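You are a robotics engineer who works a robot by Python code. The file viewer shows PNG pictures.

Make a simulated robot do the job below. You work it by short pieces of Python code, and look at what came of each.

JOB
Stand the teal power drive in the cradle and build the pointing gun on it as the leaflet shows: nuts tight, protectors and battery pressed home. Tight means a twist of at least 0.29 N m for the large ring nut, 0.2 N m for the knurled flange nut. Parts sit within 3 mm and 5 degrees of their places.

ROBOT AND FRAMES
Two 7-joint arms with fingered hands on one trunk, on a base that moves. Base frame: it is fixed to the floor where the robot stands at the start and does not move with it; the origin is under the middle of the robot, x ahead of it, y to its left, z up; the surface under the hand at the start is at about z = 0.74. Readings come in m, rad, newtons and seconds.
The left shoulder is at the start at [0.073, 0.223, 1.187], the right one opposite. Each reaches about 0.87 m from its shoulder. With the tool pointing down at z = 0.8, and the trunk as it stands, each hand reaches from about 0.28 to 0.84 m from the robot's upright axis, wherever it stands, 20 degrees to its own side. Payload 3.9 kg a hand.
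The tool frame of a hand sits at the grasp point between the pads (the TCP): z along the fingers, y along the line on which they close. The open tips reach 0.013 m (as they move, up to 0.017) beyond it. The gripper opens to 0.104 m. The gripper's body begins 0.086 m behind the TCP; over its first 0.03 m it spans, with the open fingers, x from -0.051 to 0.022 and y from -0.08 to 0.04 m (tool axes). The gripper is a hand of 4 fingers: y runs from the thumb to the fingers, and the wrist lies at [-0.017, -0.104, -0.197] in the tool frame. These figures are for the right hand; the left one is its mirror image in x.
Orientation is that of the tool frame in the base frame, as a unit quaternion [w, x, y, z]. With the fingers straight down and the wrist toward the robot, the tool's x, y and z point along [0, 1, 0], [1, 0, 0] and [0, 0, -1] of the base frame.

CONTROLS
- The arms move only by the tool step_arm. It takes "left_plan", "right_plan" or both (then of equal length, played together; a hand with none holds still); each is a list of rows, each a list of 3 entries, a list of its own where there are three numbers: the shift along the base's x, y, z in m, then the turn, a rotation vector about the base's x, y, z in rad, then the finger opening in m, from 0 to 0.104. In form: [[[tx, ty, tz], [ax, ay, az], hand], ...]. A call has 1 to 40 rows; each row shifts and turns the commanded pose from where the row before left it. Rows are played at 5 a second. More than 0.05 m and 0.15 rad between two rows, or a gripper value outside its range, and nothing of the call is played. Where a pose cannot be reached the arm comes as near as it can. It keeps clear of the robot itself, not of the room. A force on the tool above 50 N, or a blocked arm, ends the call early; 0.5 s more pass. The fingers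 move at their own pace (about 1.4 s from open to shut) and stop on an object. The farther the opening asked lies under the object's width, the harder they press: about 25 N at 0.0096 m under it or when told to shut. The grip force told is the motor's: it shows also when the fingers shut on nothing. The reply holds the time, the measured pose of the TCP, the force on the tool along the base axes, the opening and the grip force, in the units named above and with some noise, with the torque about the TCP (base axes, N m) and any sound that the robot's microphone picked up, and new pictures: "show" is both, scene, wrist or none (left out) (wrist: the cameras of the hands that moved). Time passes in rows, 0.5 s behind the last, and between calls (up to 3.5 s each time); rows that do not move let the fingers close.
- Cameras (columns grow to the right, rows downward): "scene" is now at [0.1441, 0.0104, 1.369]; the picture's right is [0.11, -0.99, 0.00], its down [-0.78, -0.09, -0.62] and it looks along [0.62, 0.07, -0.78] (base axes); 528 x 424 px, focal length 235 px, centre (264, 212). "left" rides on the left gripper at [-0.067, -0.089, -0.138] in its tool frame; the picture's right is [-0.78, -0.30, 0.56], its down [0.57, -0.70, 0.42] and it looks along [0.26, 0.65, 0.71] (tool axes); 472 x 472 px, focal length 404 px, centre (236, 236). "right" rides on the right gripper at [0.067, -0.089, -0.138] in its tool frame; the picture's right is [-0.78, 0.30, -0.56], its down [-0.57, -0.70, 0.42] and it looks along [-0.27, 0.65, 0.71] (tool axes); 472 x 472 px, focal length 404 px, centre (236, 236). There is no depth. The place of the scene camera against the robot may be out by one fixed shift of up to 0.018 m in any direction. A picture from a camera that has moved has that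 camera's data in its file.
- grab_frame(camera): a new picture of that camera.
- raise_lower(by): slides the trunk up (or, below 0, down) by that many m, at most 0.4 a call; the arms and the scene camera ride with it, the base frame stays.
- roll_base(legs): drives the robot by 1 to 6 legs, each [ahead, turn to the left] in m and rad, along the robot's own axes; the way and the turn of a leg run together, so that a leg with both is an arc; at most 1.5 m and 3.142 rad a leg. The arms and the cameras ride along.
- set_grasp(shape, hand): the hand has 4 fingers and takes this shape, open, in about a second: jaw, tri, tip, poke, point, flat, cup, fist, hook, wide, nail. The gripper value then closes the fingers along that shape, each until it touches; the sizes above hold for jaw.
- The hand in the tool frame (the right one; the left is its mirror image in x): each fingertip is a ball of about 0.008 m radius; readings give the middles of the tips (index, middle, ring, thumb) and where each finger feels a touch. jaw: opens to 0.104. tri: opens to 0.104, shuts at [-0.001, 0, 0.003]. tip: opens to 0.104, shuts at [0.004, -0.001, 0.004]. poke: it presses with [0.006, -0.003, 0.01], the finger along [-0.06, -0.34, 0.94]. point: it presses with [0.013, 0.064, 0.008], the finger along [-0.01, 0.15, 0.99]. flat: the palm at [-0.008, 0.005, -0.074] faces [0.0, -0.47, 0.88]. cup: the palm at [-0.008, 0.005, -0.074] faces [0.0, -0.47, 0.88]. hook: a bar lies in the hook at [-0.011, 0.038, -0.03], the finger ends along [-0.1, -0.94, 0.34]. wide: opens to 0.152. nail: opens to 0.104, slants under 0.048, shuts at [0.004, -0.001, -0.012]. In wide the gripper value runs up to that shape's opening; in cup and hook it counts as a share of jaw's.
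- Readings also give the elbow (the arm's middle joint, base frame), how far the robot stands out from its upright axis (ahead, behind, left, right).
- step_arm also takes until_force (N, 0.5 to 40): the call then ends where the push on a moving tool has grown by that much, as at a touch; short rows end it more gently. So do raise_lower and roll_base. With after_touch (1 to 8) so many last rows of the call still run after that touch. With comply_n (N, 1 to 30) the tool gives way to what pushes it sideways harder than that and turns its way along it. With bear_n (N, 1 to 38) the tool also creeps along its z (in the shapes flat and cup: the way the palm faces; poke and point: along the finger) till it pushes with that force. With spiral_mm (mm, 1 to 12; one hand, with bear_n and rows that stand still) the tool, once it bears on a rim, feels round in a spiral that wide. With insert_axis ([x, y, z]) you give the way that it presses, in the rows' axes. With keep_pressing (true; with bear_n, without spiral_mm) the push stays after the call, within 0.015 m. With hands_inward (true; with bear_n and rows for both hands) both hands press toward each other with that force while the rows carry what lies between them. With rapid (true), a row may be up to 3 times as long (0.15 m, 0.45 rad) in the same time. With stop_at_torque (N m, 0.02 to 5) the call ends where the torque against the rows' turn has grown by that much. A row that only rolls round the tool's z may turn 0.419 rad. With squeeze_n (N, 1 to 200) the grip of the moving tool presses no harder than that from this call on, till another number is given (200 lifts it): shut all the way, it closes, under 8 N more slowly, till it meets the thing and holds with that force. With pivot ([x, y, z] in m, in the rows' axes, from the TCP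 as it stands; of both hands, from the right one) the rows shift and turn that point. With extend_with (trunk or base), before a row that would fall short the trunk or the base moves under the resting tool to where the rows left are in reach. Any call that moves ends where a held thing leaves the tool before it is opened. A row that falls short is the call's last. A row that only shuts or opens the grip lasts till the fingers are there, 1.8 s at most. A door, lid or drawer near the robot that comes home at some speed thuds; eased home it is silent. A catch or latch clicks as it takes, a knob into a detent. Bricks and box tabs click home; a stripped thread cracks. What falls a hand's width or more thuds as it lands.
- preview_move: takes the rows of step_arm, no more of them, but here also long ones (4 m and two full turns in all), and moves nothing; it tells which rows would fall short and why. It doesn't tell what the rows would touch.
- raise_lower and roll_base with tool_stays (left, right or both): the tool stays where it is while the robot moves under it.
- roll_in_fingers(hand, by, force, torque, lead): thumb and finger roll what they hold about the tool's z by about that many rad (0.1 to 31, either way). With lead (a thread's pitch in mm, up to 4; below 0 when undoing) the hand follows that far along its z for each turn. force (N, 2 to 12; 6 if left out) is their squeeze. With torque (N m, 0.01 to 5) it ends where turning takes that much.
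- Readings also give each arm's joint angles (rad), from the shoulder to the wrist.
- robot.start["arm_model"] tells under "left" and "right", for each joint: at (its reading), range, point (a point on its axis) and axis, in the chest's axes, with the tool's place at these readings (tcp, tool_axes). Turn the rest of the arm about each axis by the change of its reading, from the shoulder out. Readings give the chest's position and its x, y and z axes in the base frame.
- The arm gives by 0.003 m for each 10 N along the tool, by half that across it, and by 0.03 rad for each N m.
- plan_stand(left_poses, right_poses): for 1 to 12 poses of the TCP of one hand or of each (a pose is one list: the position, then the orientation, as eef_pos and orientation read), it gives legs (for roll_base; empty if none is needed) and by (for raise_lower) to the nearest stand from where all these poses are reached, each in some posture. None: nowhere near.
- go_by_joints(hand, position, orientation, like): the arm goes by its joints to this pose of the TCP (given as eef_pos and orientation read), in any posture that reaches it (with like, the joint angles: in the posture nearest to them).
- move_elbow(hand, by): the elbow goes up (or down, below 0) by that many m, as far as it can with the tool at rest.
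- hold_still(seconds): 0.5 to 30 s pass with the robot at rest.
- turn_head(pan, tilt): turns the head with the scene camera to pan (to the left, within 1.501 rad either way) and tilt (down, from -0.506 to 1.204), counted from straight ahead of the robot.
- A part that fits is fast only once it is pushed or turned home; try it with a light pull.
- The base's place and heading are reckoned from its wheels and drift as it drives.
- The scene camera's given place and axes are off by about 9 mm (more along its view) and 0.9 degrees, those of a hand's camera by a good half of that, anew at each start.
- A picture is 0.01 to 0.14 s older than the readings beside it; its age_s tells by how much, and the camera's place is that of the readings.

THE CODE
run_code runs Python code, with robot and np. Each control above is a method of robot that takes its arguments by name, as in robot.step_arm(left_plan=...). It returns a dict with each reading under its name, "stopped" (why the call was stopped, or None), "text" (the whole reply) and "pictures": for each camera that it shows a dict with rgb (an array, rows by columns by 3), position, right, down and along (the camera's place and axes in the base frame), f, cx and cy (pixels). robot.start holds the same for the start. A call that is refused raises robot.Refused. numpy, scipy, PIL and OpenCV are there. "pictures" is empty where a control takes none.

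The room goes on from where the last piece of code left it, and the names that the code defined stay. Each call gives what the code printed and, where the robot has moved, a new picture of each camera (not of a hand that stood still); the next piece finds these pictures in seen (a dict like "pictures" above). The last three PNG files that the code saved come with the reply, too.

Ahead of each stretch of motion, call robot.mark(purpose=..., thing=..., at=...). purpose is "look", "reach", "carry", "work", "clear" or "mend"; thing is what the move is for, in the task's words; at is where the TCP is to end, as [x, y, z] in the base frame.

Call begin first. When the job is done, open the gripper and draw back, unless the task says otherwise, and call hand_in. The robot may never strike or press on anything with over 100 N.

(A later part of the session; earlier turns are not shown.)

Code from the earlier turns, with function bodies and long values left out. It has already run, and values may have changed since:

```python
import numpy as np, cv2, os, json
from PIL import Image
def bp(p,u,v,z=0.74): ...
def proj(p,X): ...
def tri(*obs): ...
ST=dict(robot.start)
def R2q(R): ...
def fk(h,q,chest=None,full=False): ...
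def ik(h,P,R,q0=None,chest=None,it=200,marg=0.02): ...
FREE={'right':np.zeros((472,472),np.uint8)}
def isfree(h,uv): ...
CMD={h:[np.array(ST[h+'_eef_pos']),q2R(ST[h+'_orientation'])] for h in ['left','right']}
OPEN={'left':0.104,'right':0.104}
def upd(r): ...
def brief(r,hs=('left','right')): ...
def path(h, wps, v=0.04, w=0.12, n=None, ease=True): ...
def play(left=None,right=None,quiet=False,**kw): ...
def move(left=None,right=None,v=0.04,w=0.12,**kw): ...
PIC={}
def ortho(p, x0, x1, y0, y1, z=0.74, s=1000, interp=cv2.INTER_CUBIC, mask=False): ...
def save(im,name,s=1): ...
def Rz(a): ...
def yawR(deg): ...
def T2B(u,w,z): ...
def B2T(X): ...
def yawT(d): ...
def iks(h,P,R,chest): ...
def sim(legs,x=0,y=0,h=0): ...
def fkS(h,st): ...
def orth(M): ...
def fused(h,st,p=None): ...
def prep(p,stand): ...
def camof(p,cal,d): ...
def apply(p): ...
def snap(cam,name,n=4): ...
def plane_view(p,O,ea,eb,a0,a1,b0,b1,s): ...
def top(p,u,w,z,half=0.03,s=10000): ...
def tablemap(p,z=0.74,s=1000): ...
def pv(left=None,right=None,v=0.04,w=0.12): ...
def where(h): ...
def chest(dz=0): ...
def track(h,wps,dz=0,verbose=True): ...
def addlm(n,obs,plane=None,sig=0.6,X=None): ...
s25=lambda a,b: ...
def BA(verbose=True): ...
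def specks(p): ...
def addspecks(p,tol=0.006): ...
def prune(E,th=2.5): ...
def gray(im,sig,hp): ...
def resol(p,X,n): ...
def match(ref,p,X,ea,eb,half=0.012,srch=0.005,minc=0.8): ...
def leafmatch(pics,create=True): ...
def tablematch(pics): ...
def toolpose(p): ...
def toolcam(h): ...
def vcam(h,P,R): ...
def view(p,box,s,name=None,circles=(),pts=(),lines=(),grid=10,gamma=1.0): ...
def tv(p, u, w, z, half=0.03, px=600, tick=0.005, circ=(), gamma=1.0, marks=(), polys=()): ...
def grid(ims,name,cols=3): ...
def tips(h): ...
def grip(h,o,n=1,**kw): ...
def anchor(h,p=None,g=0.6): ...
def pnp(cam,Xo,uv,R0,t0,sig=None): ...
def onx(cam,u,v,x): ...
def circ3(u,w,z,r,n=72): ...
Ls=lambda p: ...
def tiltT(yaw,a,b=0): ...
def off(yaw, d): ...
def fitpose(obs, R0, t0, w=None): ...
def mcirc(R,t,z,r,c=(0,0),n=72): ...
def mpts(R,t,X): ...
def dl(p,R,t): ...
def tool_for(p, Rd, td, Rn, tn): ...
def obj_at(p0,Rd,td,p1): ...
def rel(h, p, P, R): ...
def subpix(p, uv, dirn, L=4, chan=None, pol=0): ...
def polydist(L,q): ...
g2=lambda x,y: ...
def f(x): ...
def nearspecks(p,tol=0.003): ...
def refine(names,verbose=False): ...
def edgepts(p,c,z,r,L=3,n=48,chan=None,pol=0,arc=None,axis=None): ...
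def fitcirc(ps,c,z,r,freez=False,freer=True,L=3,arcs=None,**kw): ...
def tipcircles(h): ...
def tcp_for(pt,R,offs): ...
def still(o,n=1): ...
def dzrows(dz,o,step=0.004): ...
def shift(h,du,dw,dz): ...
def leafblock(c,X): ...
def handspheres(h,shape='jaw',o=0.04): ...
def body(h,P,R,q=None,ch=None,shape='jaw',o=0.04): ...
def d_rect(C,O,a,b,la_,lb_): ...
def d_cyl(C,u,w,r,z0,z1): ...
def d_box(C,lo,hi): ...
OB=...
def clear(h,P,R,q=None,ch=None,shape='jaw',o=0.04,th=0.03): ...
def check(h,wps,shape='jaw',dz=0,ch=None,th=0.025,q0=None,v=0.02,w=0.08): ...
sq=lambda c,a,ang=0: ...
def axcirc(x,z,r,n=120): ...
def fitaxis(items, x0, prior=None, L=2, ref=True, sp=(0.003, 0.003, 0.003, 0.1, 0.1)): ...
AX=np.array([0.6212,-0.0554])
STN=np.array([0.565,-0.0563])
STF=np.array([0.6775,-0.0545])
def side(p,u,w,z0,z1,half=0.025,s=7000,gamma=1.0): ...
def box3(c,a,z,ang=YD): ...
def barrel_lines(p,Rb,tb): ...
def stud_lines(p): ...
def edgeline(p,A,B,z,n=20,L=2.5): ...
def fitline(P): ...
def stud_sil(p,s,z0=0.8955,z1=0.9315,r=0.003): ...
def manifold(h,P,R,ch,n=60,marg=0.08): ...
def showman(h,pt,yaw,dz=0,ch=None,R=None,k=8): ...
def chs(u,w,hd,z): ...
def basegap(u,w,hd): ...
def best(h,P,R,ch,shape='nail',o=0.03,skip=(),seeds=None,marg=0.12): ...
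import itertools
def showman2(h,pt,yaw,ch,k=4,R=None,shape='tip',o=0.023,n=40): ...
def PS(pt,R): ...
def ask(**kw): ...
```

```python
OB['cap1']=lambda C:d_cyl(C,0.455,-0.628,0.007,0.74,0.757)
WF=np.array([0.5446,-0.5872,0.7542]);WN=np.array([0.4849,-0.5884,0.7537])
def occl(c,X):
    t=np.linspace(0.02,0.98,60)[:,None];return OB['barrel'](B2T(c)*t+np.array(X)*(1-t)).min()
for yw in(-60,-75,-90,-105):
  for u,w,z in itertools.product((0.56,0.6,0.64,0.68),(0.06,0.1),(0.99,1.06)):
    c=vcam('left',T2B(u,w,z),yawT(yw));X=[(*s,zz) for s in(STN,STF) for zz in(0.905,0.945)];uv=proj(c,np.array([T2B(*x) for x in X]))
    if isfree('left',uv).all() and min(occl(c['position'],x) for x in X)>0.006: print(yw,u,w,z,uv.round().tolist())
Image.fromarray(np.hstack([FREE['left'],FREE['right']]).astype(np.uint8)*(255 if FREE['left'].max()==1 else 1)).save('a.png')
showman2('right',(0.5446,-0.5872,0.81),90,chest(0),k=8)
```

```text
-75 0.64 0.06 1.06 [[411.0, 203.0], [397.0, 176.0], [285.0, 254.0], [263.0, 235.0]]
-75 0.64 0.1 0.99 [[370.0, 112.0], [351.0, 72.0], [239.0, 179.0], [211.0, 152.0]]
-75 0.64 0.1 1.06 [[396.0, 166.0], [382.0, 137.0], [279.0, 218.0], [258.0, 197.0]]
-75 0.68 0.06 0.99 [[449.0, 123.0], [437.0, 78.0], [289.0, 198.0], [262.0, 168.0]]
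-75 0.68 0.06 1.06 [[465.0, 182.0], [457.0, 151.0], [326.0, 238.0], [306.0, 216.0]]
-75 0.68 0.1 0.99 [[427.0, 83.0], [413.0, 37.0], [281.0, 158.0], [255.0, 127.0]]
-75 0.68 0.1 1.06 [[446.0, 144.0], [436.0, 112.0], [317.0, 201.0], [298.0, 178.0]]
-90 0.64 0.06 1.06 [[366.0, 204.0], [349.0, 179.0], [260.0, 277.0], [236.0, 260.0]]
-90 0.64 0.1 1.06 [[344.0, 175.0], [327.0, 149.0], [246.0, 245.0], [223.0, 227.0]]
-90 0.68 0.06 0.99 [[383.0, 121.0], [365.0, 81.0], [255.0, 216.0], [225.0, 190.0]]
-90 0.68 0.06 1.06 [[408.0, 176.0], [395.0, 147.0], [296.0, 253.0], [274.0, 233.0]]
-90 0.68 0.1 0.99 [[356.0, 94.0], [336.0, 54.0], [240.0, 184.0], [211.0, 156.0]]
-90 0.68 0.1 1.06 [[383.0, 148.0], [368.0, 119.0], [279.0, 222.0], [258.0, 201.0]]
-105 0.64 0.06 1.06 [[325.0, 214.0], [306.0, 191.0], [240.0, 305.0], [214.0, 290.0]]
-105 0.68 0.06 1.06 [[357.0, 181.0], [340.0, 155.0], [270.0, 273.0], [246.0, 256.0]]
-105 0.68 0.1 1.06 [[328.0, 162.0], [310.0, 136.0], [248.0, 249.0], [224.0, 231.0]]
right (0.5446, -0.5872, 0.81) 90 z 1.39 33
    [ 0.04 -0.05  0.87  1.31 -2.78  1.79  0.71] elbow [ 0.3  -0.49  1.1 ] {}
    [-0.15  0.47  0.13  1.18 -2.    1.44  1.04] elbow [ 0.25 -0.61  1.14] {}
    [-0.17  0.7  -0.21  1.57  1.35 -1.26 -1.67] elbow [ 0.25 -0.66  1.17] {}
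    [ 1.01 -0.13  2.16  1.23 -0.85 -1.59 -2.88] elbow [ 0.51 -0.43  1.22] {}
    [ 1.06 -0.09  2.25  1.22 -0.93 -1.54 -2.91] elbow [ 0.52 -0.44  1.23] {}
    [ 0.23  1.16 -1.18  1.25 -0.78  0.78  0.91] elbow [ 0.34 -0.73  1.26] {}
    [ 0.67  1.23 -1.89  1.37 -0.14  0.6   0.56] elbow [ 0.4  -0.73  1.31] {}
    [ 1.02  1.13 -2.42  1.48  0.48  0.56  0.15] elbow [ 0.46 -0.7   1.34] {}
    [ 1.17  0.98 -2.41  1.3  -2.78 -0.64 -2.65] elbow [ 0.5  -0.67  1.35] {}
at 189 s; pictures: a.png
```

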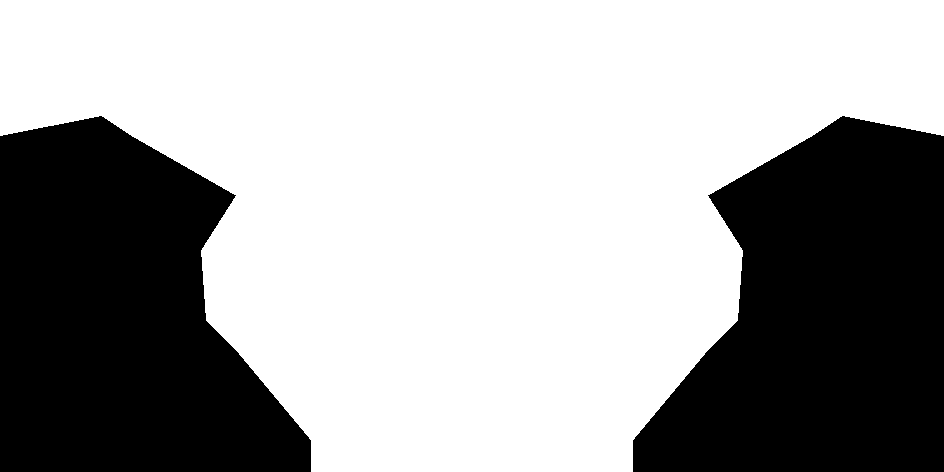

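```python
TIP={'right':np.array([0.004,-0.001,0.004]),'left':np.array([-0.004,-0.001,0.004])}
def jsim(h,q1,q0=None,ch=None,shape='tip',o=0.104,n=14,verbose=True):
    q0=np.array(ST[h+'_joint angles']) if q0 is None else q0;ch=ch or chest(0);mn={}
    for t in np.linspace(0,1,n):
        q=q0+t*(q1-q0);P,R=fk(h,q,ch)[:2];c=clear(h,P,R,q,ch,shape,o,0.05)
        if verbose: print(round(t,2),B2T(P).round(3),'z-axis',B2T(R[:,2]).round(2),{k:v[0] for k,v in c.items()})
Pw=tcp_for((WF[0],WF[1],0.825),yawT(90),TIP['right'])
q1,a,b=ik('right',Pw,yawT(90),np.array([0.0,0.85,-0.6,1.6,1.55,-1.1,-1.6]),chest(0),marg=0.1);print(q1.round(2),a,b)
jsim('right',q1)
wl=[(shift('left',0,0,0.012),None,0.075),(shift('left',0.002,0.01,0.04),None,0.075),(T2B(0.645,0.075,1.06),yawT(-80),0.075),(T2B(0.655,0.11,1.0),yawT(-75),0.075)]
check('left',wl,'tri')
```

```text
[-0.1   0.99 -0.47  1.64  1.6  -1.05 -1.6 ] 0.0001715457399728834 5.032670639665016e-05
0.0 [ 0.603 -0.22   0.968] z-axis [-0. -0. -1.] {}
0.08 [ 0.566 -0.179  0.962] z-axis [-0.08  0.08 -0.99] {}
0.15 [ 0.543 -0.146  0.966] z-axis [-0.13  0.16 -0.98] {'barrel': 0.037}
0.23 [ 0.535 -0.122  0.974] z-axis [-0.15  0.25 -0.96] {'barrel': 0.026}
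0.31 [ 0.541 -0.109  0.982] z-axis [-0.15  0.32 -0.94] {'barrel': 0.02}
0.38 [ 0.557 -0.11   0.986] z-axis [-0.13  0.38 -0.92] {'barrel': 0.014}
0.46 [ 0.58  -0.125  0.983] z-axis [-0.09  0.41 -0.91] {'barrel': 0.022}
0.54 [ 0.604 -0.156  0.971] z-axis [-0.05  0.43 -0.9 ] {'barrel': 0.024}
0.62 [ 0.624 -0.201  0.951] z-axis [-0.    0.41 -0.91] {}
0.69 [ 0.636 -0.261  0.924] z-axis [ 0.04  0.37 -0.93] {'hopper': 0.044}
0.77 [ 0.637 -0.332  0.895] z-axis [ 0.06  0.3  -0.95] {'hopper': 0.018}
0.85 [ 0.622 -0.412  0.866] z-axis [ 0.06  0.21 -0.97] {'hopper': 0.02}
0.92 [ 0.592 -0.498  0.843] z-axis [ 0.04  0.11 -0.99] {'nozzle': 0.039, 'hopper': 0.034}
1.0 [ 0.548 -0.586  0.829] z-axis [-0. -0. -1.] {}
left ik 0.0 q [0.28, 1.44, -0.83, 1.46, -0.85, 0.94, 1.43] clear {'barrel': (0.011, [0.628, -0.028, 1.065])}
at 189 s; pictures: none, as the robot has not moved
```

```python
wr=[(T2B(0.575,-0.36,0.94),yawT(90),0.05),(T2B(0.55,-0.55,0.86),yawT(90),0.04),(tcp_for((WF[0],WF[1],0.80),yawT(90),TIP['right']),yawT(90),0.036)]
check('right',wr,'tip');pv(right=wr)
robot.mark(purpose='clear',thing='barrel',at=T2B(0.655,0.11,1.0).tolist())
r=grip('left',0.072,1,squeeze_n=200,quiet=True)
r=move(left=wl,v=0.03)
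robot.mark(purpose='reach',thing='washer',at=tcp_for((WF[0],WF[1],0.753),yawT(90),TIP['right']).tolist())
r=upd(robot.set_grasp(shape='tip',hand='right'));OPEN['right']=0.104
r=move(right=wr,v=0.04)
r=play(right=dzrows(-0.02,0.036,0.005))
where('right');print(tips('right').round(4))
snap('right','R61');snap('left','L61');refine(['R61','L61'])
ims=[view(PIC['R61'],(0,0,472,472),2,grid=50),view(PIC['L61'],(0,0,472,472),2,grid=50)];grid(ims,'a.png',2)
```

```text
right ik 0.0002 q [1.06, 1.08, -2.49, 1.46, 0.59, 0.58, 0.09] clear {}
preview 12 rows: every row is in reach
left meas-cmd mm [-1.2 -0.2 -0.7] rad [-0.001 -0.002  0.001]
t 193.0 stopped: None
  left P [0.6094, 0.2611, 0.9993] F [0.4, 0.1, -0.6] T [0.02, 0.01, 0.0] open 0.0755 grip 0.0 q [0.27, 1.44, -0.83, 1.46, -0.85, 0.93, 1.43]
   left joints allow a turn about the tool's z of : [5.061, -0.873]
right meas-cmd mm [-1.2 -0.1  1. ] rad [ 0.002 -0.002  0.005]
t 196.8 stopped: None
  right P [0.6701, -0.4404, 0.805] F [0.7, -0.2, -1.2] T [0.0, -0.02, -0.02] open 0.0372 grip 0.1 q [0.61, 1.22, -1.52, 1.5, 2.4, -0.61, -1.96]
   right joints allow a turn about the tool's z of : [1.571, -3.491]
right meas-cmd mm [-1.   0.5  0.6] rad [ 0.    -0.002  0.005]
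t 198.1 stopped: None
  right P [0.6703, -0.4398, 0.7846] F [0.3, 0.5, -0.1] T [-0.02, -0.01, 0.03] open 0.037 grip 0.0 q [0.58, 1.16, -1.49, 1.41, 2.4, -0.62, -1.99]
   right joints allow a turn about the tool's z of : [1.571, -3.665]
right T [ 0.5477 -0.5854  0.7846] yaw 90.3 z-axis [ 0.002 -0.    -1.   ]
[[ 0.5394 -0.5606  0.7802]
 [ 0.5587 -0.5886  0.8299]
 [ 0.5771 -0.5924  0.8386]
 [ 0.5479 -0.6126  0.782 ]]
matches 7 38 pruned 0 {'R61': (3, [-0.0, 0.2, 0.1, -0.6, -0.0, 0.2]), 'L61': (42, [0.1, -0.2, 0.1, 0.4, 0.3, 0.3])}
at 198 s; pictures: scene, right, left, a.png
```

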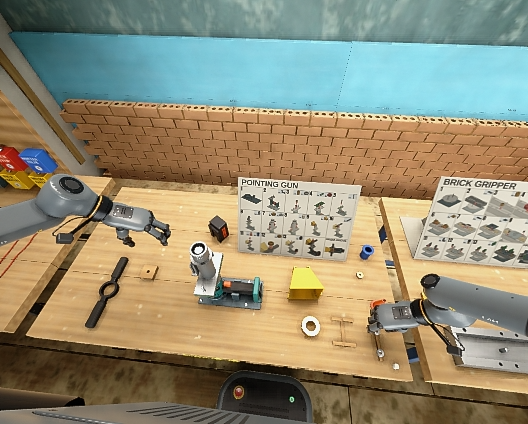

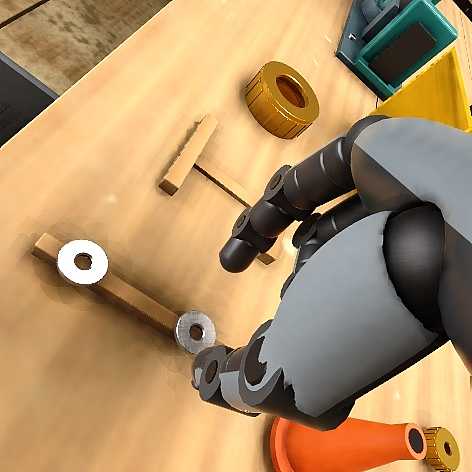

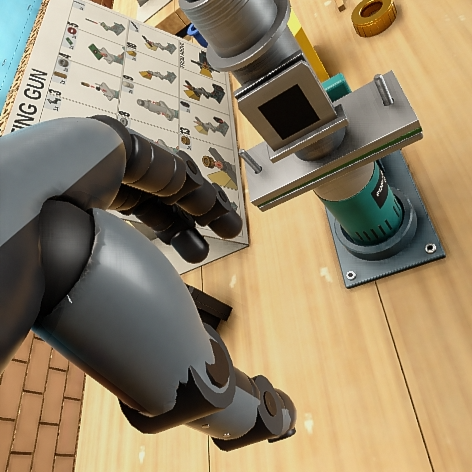

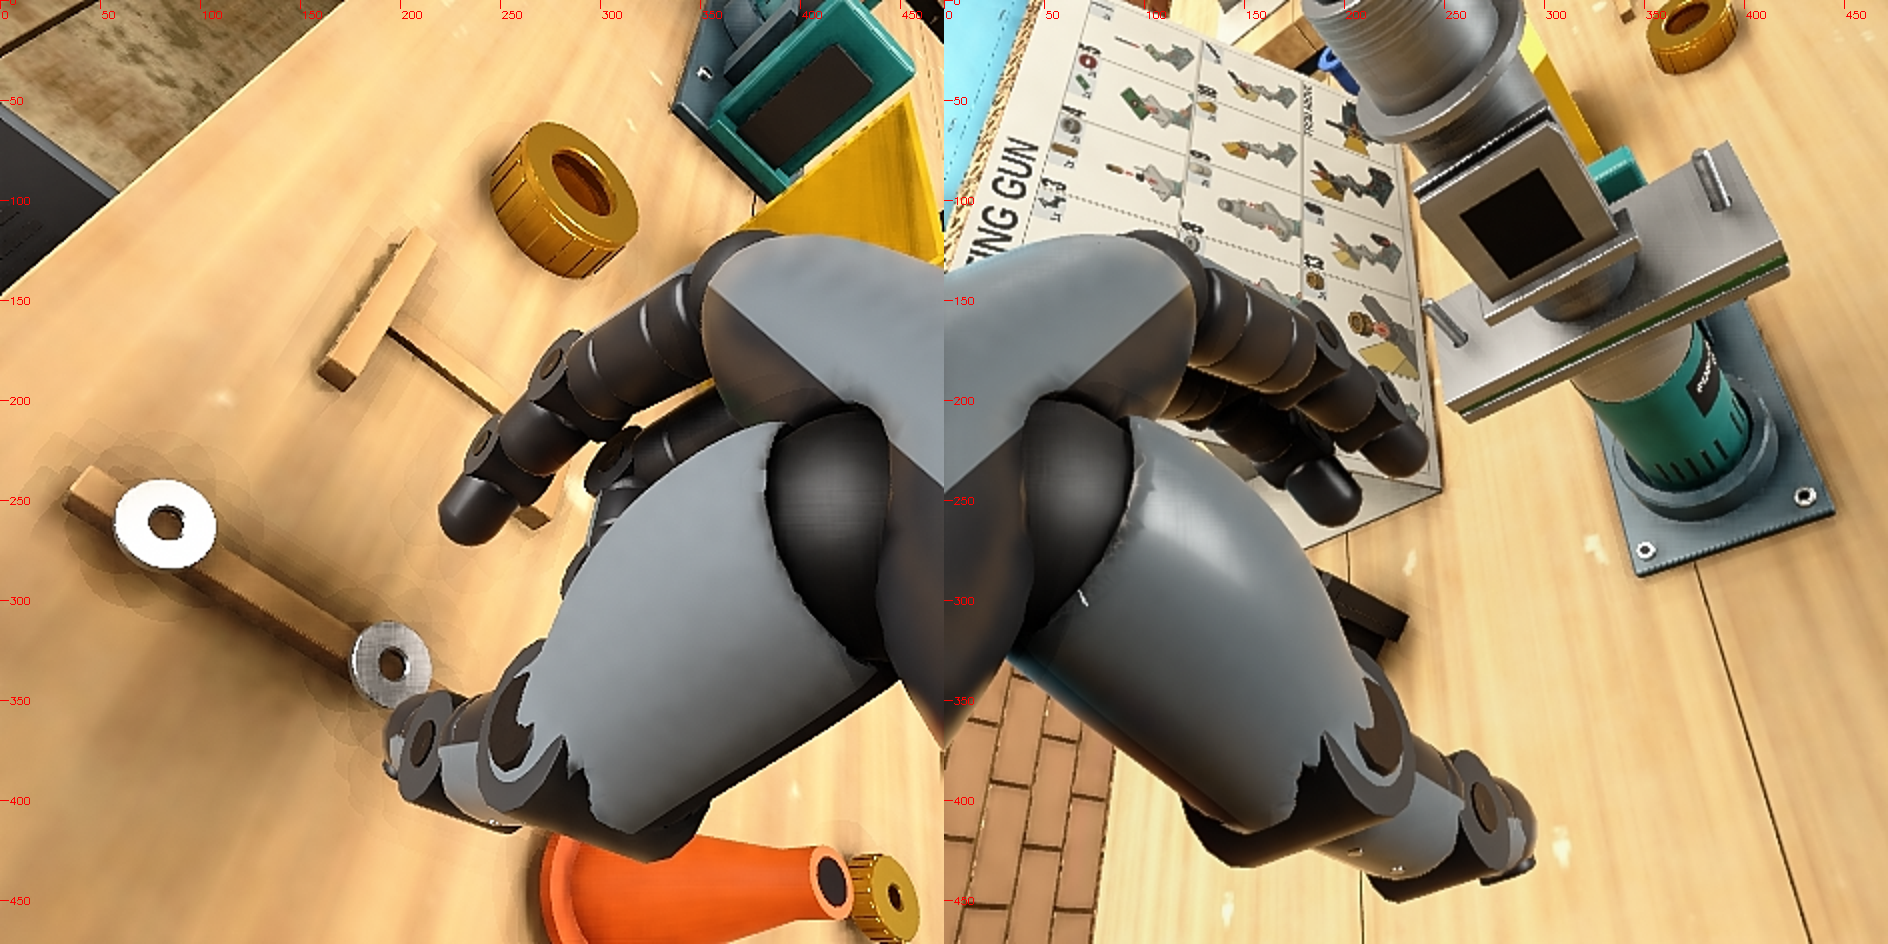

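```python
R_=PIC['R61']
for nm,uv,o in(('washF',(196.3,331.8),(('R2',139.0,225.3),('L57',313.9,134.6),('L60',281.8,70.3))),('washN',(83,261),(('R2',133.0,271.2),('L57',339.0,115.2),('L60',312.0,47.2)))):
    X,e=tri((R_,*uv),*[(PIC[n],u,v) for n,u,v in o]);print(nm,B2T(X).round(4),e)
xF=fitcirc([R_],WF[:2],0.7535,0.01,L=3);xN=fitcirc([R_],WN[:2],0.7535,0.01,L=3)
hF=fitcirc([R_],xF[:2],0.7535,0.0035,L=2);hN=fitcirc([R_],xN[:2],0.7535,0.0035,L=2)
ims=[tv(R_,*xF[:2],0.7535,0.02,480,circ=[(*xF[:2],xF[3]),(*hF[:2],hF[3])]),tv(R_,*xN[:2],0.7535,0.02,480,circ=[(*xN[:2],xN[3]),(*hN[:2],hN[3])]),
view(R_,(20,220,120,320),4.8),view(R_,(400,410,472,472),6.6),
side(PIC['L61'],*STN,0.895,0.94,0.02,10000),side(PIC['L61'],*STF,0.895,0.94,0.02,10000),side(PIC['R60'],*STN,0.895,0.94,0.02,10000),side(PIC['L60'],*STN,0.895,0.94,0.02,10000)]
grid(ims,'a.png',4)
```

```text
washF [ 0.545  -0.5886  0.7535] [array([-0.3, -0.2]), array([-0.2,  0.1]), array([-0.3, -0.1]), array([0. , 0.1])]
washN [ 0.4851 -0.5891  0.7534] [array([0.6, 0.4]), array([-0.3,  0.5]), array([0.1, 0.2]), array([-0.3, -0.3])]
circle u,w,z,r [ 0.5455 -0.5888  0.7535  0.0104] n 47 med 0.24
circle u,w,z,r [ 0.4852 -0.5891  0.7535  0.0103] n 48 med 0.21
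circle u,w,z,r [ 0.5452 -0.5889  0.7535  0.0038] n 48 med 0.3
circle u,w,z,r [ 0.4853 -0.589   0.7535  0.0041] n 48 med 0.12
at 198 s; pictures: a.png
```

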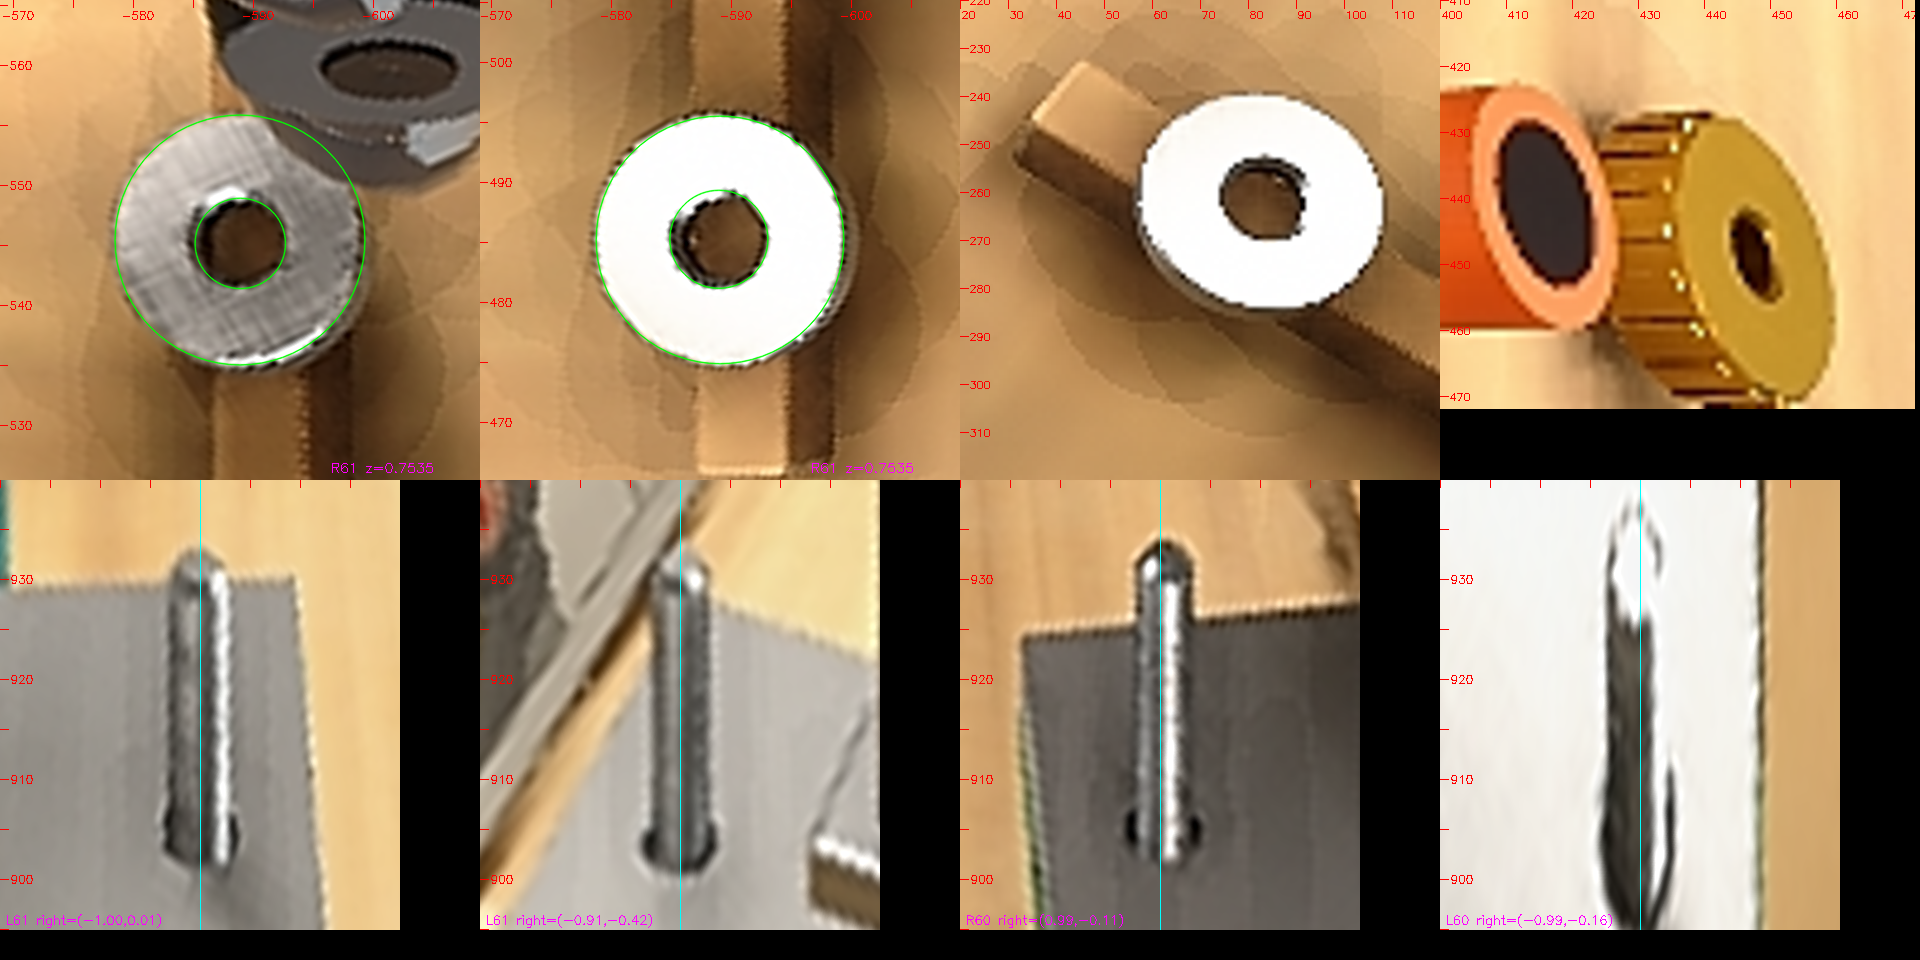

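```python
WF=np.array([0.5453,-0.5888,0.7535]);WN=np.array([0.4852,-0.5891,0.7535])
TIP={'right':np.array([0.004,-0.001,0.0036]),'left':np.array([-0.004,-0.001,0.0036])}
Pg=tcp_for((WF[0],WF[1],0.7521),yawT(90),TIP['right']);print(B2T(Pg),B2T(toolpose(R_)[0]),B2T(CMD['right'][0]))
P1,R1=rel('right',R_,Pg,yawT(90))
r=move(right=[(P1+[0,0,0.012],R1,0.036),(P1,R1,0.036)],v=0.005,until_force=3)
where('right');print(tips('right').round(4))
snap('right','R62');refine(['R62']);p=PIC['R62'];print(B2T(toolpose(p)[0]).round(4))
x=fitcirc([p],WF[:2],0.7535,0.0104,L=2);h=fitcirc([p],WF[:2],0.7535,0.004,L=2)
P,R=toolpose(p);print('washer in tool',(R.T@(T2B(*h[:3])-P)).round(4))
view(p,(150,220,310,380),5,'a.png',circles=[tipcircles('right')[i] for i in(0,3)],lines=[proj(p,circ3(*WF,0.0104))]);
```

```text
[ 0.5493 -0.5878  0.7557] [ 0.54740234 -0.58600754  0.78345832] [ 0.5486 -0.5862  0.784 ]
right meas-cmd mm [-1.4 -1.3  1.1] rad [-0.005  0.003  0.004]
t 199.8 stopped: None
  right P [0.6722, -0.4429, 0.7573] F [-0.4, 0.1, -0.1] T [0.01, 0.0, 0.04] open 0.037 grip 0.0 q [0.53, 1.06, -1.44, 1.26, 2.39, -0.67, -2.04]
   right joints allow a turn about the tool's z of : [1.571, -3.665]
right T [ 0.5488 -0.5889  0.7573] yaw 90.0 z-axis [-0.006 -0.003 -1.   ]
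[[ 0.5406 -0.564   0.7529]
 [ 0.5602 -0.5919  0.8025]
 [ 0.5787 -0.5958  0.811 ]
 [ 0.5489 -0.6161  0.7548]]
matches 3 0 pruned 0 {'R62': (3, [-0.1, 0.1, 0.0, -0.1, -0.0, -0.1])}
[ 0.5484 -0.5887  0.7562]
circle u,w,z,r [ 0.5457 -0.5884  0.7535  0.0103] n 48 med 0.37
circle u,w,z,r [ 0.5452 -0.5888  0.7535  0.0035] n 48 med 0.1
washer in tool [ 0.0032 -0.0001  0.0027]
at 200 s; pictures: scene, right, a.png
```

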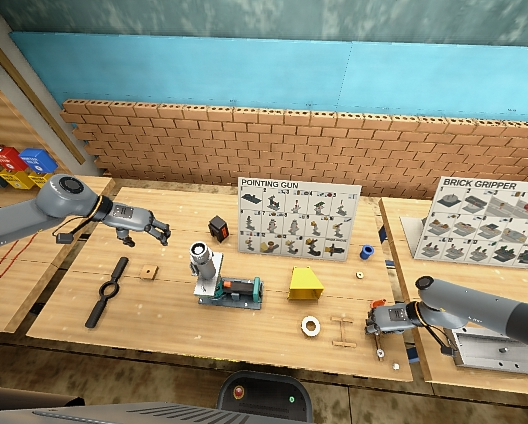

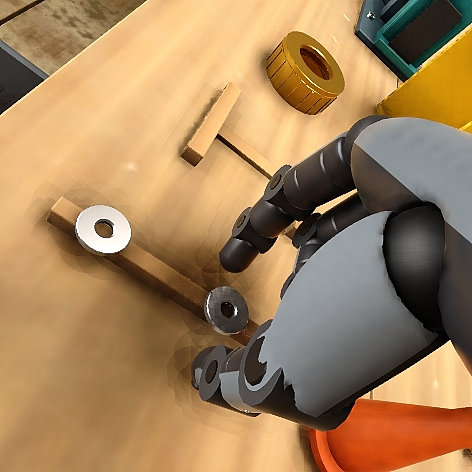

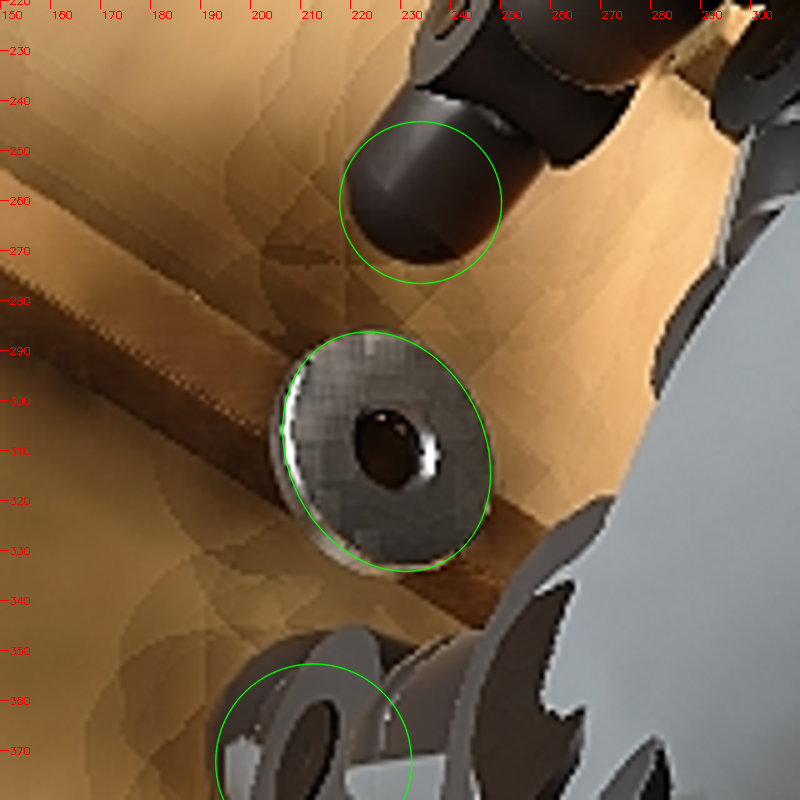

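```python
r=play(right=[[T2B(0.0004,0.0005,-0.001).tolist(),[0,0,0],0.03]]+still(0.0,3),squeeze_n=5)
print(ST['right_fingertips'])
snap('right','R63');refine(['R63'])
robot.mark(purpose='carry',thing='washer',at=tcp_for((*STF,0.912),yawT(90),TIP['right']).tolist())
r=play(right=dzrows(0.024,0.0,0.008))
snap('right','R64');refine(['R64'])
grid([view(PIC[n],(160,240,300,380),4.5) for n in('R62','R63','R64')],'a.png',3)
```

```text
right meas-cmd mm [-1.5 -0.5  0.9] rad [-0.005  0.003  0.006]
t 201.9 stopped: None
  right P [0.6724, -0.4416, 0.7561] F [-0.7, -0.2, 0.0] T [0.0, -0.01, 0.02] open 0.0153 grip 5.1 q [0.53, 1.05, -1.44, 1.25, 2.39, -0.67, -2.04]
   left_mean force : [-0.11, 0.14, 0.04]
   right_mean force : [-0.27, 0.27, 0.43]
   right_touch : [[0.006, 0.0103, 0.004], None, None, [0.0019, -0.0098, 0.0037]]
   right joints allow a turn about the tool's z of : [1.571, -3.665]
[[0.0081, 0.0148, 0.0045], [-0.0105, -0.0037, -0.0519], [-0.0293, -0.007, -0.0599], [-0.0008, -0.0148, 0.0035]]
matches 3 0 pruned 0 {'R63': (3, [-0.1, -0.2, -0.1, 0.2, 0.0, 0.2])}
right meas-cmd mm [-2.8 -0.8  0.5] rad [-0.005  0.003  0.004]
t 202.9 stopped: None
  right P [0.6711, -0.4419, 0.7797] F [0.6, 0.0, -0.6] T [-0.01, 0.0, -0.03] open 0.0151 grip 5.4 q [0.59, 1.14, -1.5, 1.38, 2.41, -0.63, -1.99]
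   right_touch : [[0.0053, 0.0094, 0.0038], None, None, [0.002, -0.0091, 0.0028]]
   right joints allow a turn about the tool's z of : [1.571, -3.665]
matches 3 0 pruned 0 {'R64': (3, [0.3, -0.1, 0.1, 0.1, 0.1, -0.1])}
at 203 s; pictures: scene, right, a.png
```

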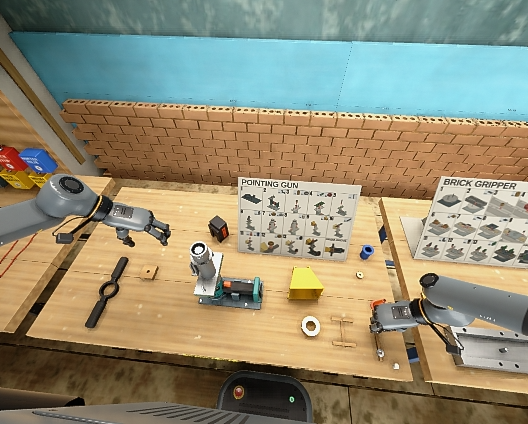

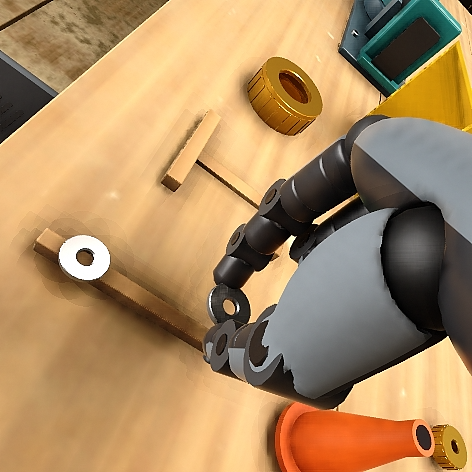

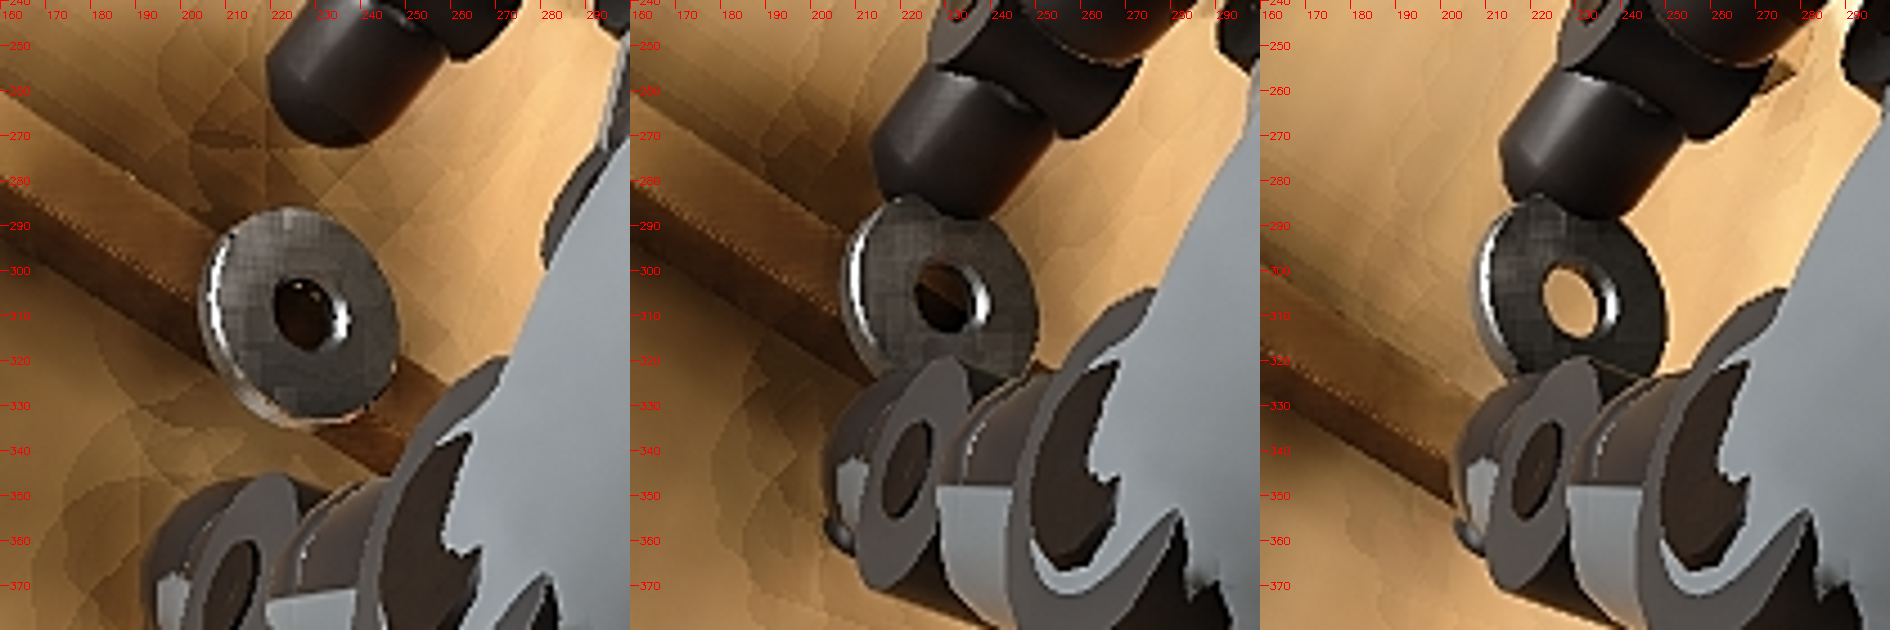

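```python
p=PIC['R63'];h=fitcirc([p],WF[:2],0.7535,0.004,L=2);P,R=toolpose(p);WT=R.T@(T2B(*h[:3])-P);print('washer top centre in tool',WT.round(4))
Pt=tcp_for((*STF,0.9395),yawT(90),WT)
wr=[(T2B(0.57,-0.54,0.87),yawT(90),0.0),(T2B(0.68,-0.28,0.96),yawT(90),0.0),(Pt+T2B(0.012,-0.04,0.025),yawT(90),0.0),(Pt+[0,0,0.02],yawT(90),0.0)]
w_,c_=check('right',wr,'tip');pv(right=wr)
assert w_<0.005 and all(v[0]>0.008 for v in c_.values())
r=move(right=wr,v=0.04,quiet=True)
r=play(right=dzrows(-0.02,0.0,0.005))
where('right')
snap('right','R65');snap('left','L65');refine(['R65','L65'])
p=PIC['R65'];P,R=toolpose(p);wc=B2T(P+R@WT);print(wc.round(4))
def pair(names,c,half=0.025,lines=lambda p:[],px=620,gamma=1.0):
    ims=[]
    for n in names:
        p=PIC[n];uv=proj(p,T2B(*c));hw=round(half*p['f']/((T2B(*c)-p['position'])@p['along']));uv=uv.round()
        ims.append(view(p,(uv[0]-hw,uv[1]-hw,uv[0]+hw,uv[1]+hw),px/(2*hw),lines=[proj(p,x) for x in lines(p)],gamma=gamma))
    return ims
grid(pair(['R65','L65'],(*STF,0.932),px=900,lines=lambda p:[circ3(*wc,0.0104),circ3(*wc,0.004),circ3(*STF,0.9295,0.003),circ3(*STF,0.9047,0.00375)],gamma=0.8),'a.png',2)
```

```text
circle u,w,z,r [ 0.5465 -0.5871  0.7535  0.004 ] n 46 med 0.36
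washer top centre in tool [0.0025 0.001  0.0018]
right ik 0.0001 q [1.51, 0.16, -1.9, 1.31, 1.91, -0.32, -0.36] clear {'nozzle': (0.024, [0.587, -0.579, 0.825]), 'barrel': (0.015, [0.669, -0.008, 0.999])}
preview 17 rows: every row is in reach
right meas-cmd mm [-1.7 -0.6 -0.2] rad [-0.004  0.002  0.005]
t 208.2 stopped: None
  right P [0.6722, 0.1058, 0.9411] F [0.3, 1.1, -0.2] T [0.03, 0.0, -0.02] open 0.0165 grip 4.8 q [1.47, 0.12, -1.9, 1.25, 1.91, -0.32, -0.4]
   right_touch : [[0.0057, 0.0108, 0.0046], None, None, [0.0022, -0.0097, 0.0032]]
   right joints allow a turn about the tool's z of : [0.0, -0.524]
right T [ 0.6782 -0.0557  0.9411] yaw 90.3 z-axis [-0.002 -0.004 -1.   ]
matches 8 5 pruned 0 {'R65': (4, [0.2, 0.2, 0.2, -0.6, 0.6, -0.1]), 'L65': (9, [0.3, -0.1, 0.2, -0.1, 0.9, 0.2])}
[ 0.676  -0.055   0.9391]
at 208 s; pictures: scene, right, a.png
```

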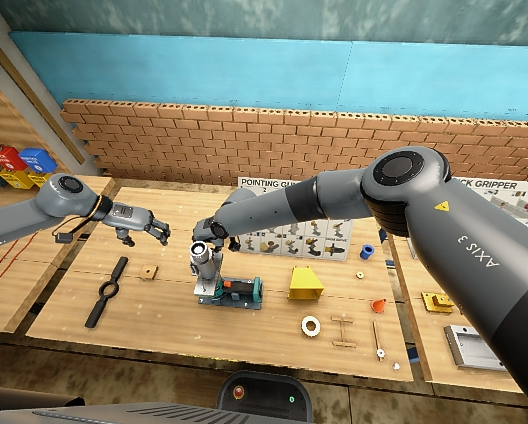

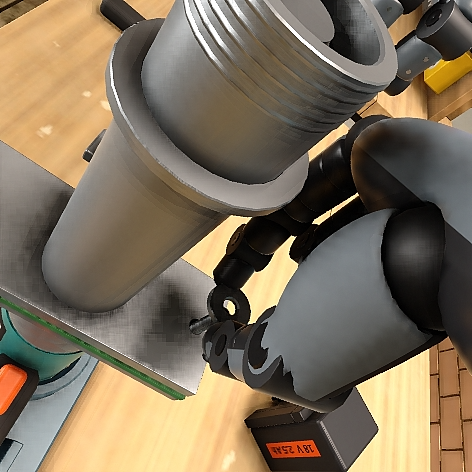

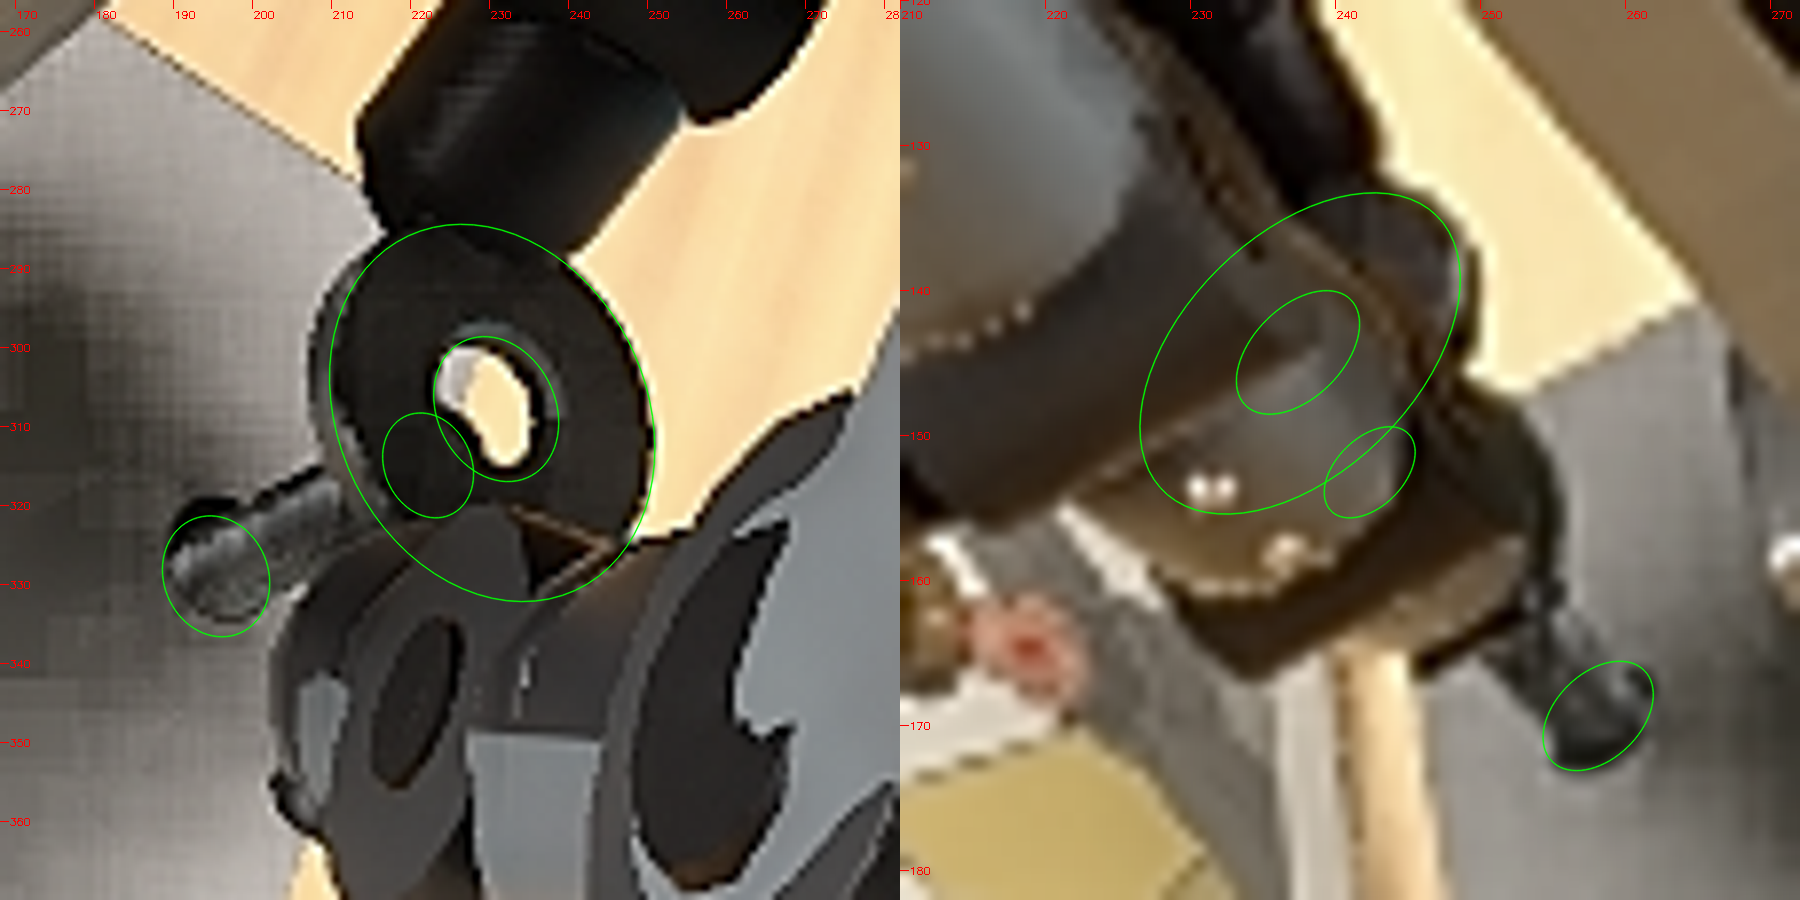

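```python
p=PIC['R65']
ims=[tv(p,*STF,0.9047,0.012,600,tick=0.001,circ=[(*STF,0.00375),(*STF,0.003)],gamma=0.6),tv(p,*STF,wc[2],0.012,600,tick=0.001,circ=[(*wc[:2],0.004),(*wc[:2],0.0104),(*STF,0.003)],gamma=0.6),side(p,*STF,0.895,0.945,0.02,12000,gamma=0.6)]
grid(ims,'a.png',3)
print(B2T(p['position']).round(4))
# barrel collar and base circle as a check of this camera against the map
c=fitcirc([p],AX,0.9047,0.022,L=2,arcs=[(150,300)]) if False else None
```

```text
[ 0.6148 -0.1424  1.0768]
at 208 s; pictures: a.png
```

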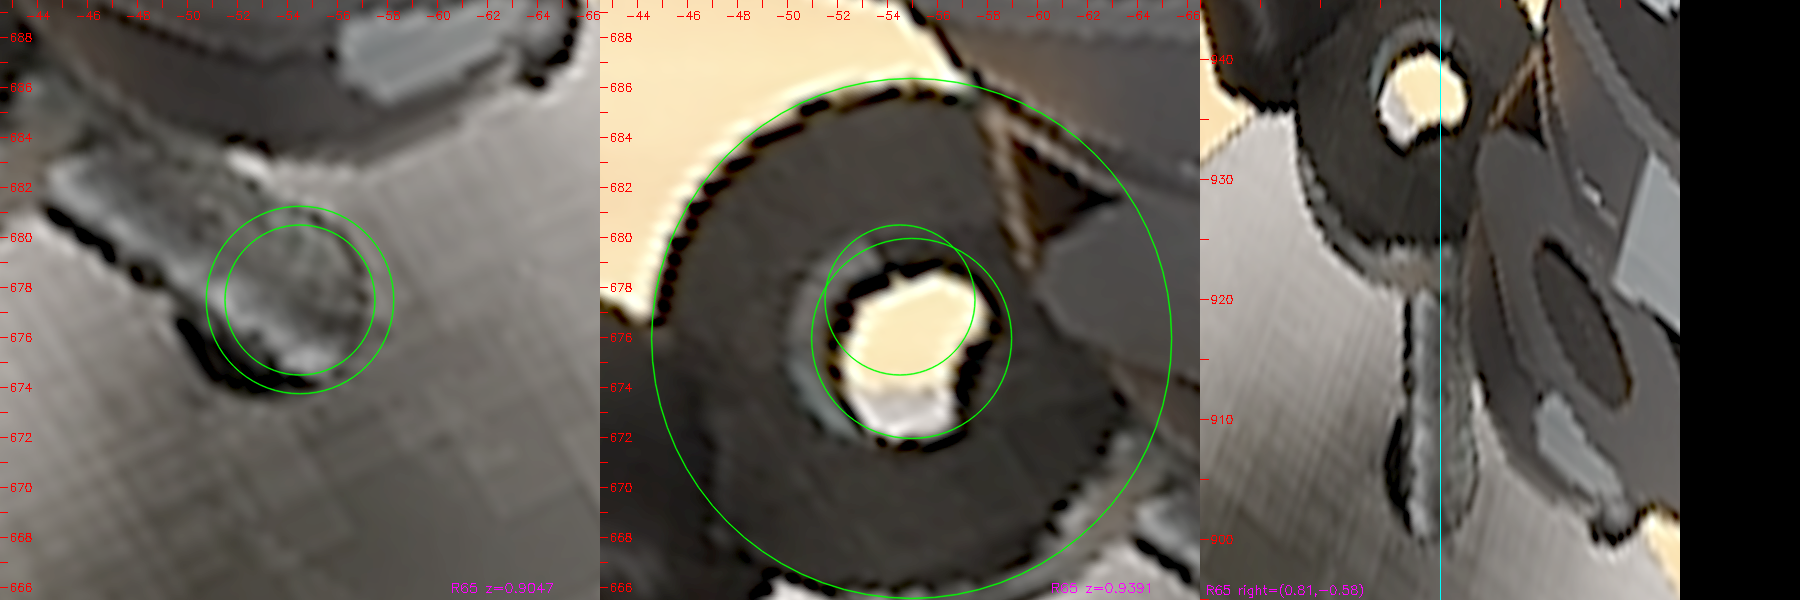

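```python
r=play(right=[[T2B(0.0018,-0.0003,-0.0015).tolist(),[0,0,0],0.0]]+dzrows(-0.0105,0.0,0.0015),until_force=2)
snap('right','R66');snap('left','L66');refine(['R66'])
p=PIC['R66'];P,R=toolpose(p);wc=B2T(P+R@WT);print(wc.round(4))
grid(pair(['R66','L66'],(*STF,0.925),px=800,lines=lambda p:[circ3(*wc,0.0104),circ3(*STF,0.9295,0.003)],gamma=0.7),'a.png',2)
```

```text
right meas-cmd mm [-2.3  0.3  0.4] rad [-0.004  0.002  0.005]
t 210.1 stopped: None
  right P [0.6735, 0.1068, 0.9297] F [0.7, 0.2, -0.7] T [0.02, 0.0, 0.03] open 0.0165 grip 5.3 q [1.42, 0.11, -1.89, 1.2, 1.9, -0.34, -0.44]
   right_touch : [[0.0057, 0.0098, 0.0047], None, None, [0.0018, -0.0087, 0.0028]]
   right joints allow a turn about the tool's z of : [0.0, -0.524]
matches 5 0 pruned 0 {'R66': (5, [0.2, 0.1, 0.1, -0.3, 0.4, 0.1])}
[ 0.6776 -0.0544  0.9271]
at 210 s; pictures: scene, right, a.png
```

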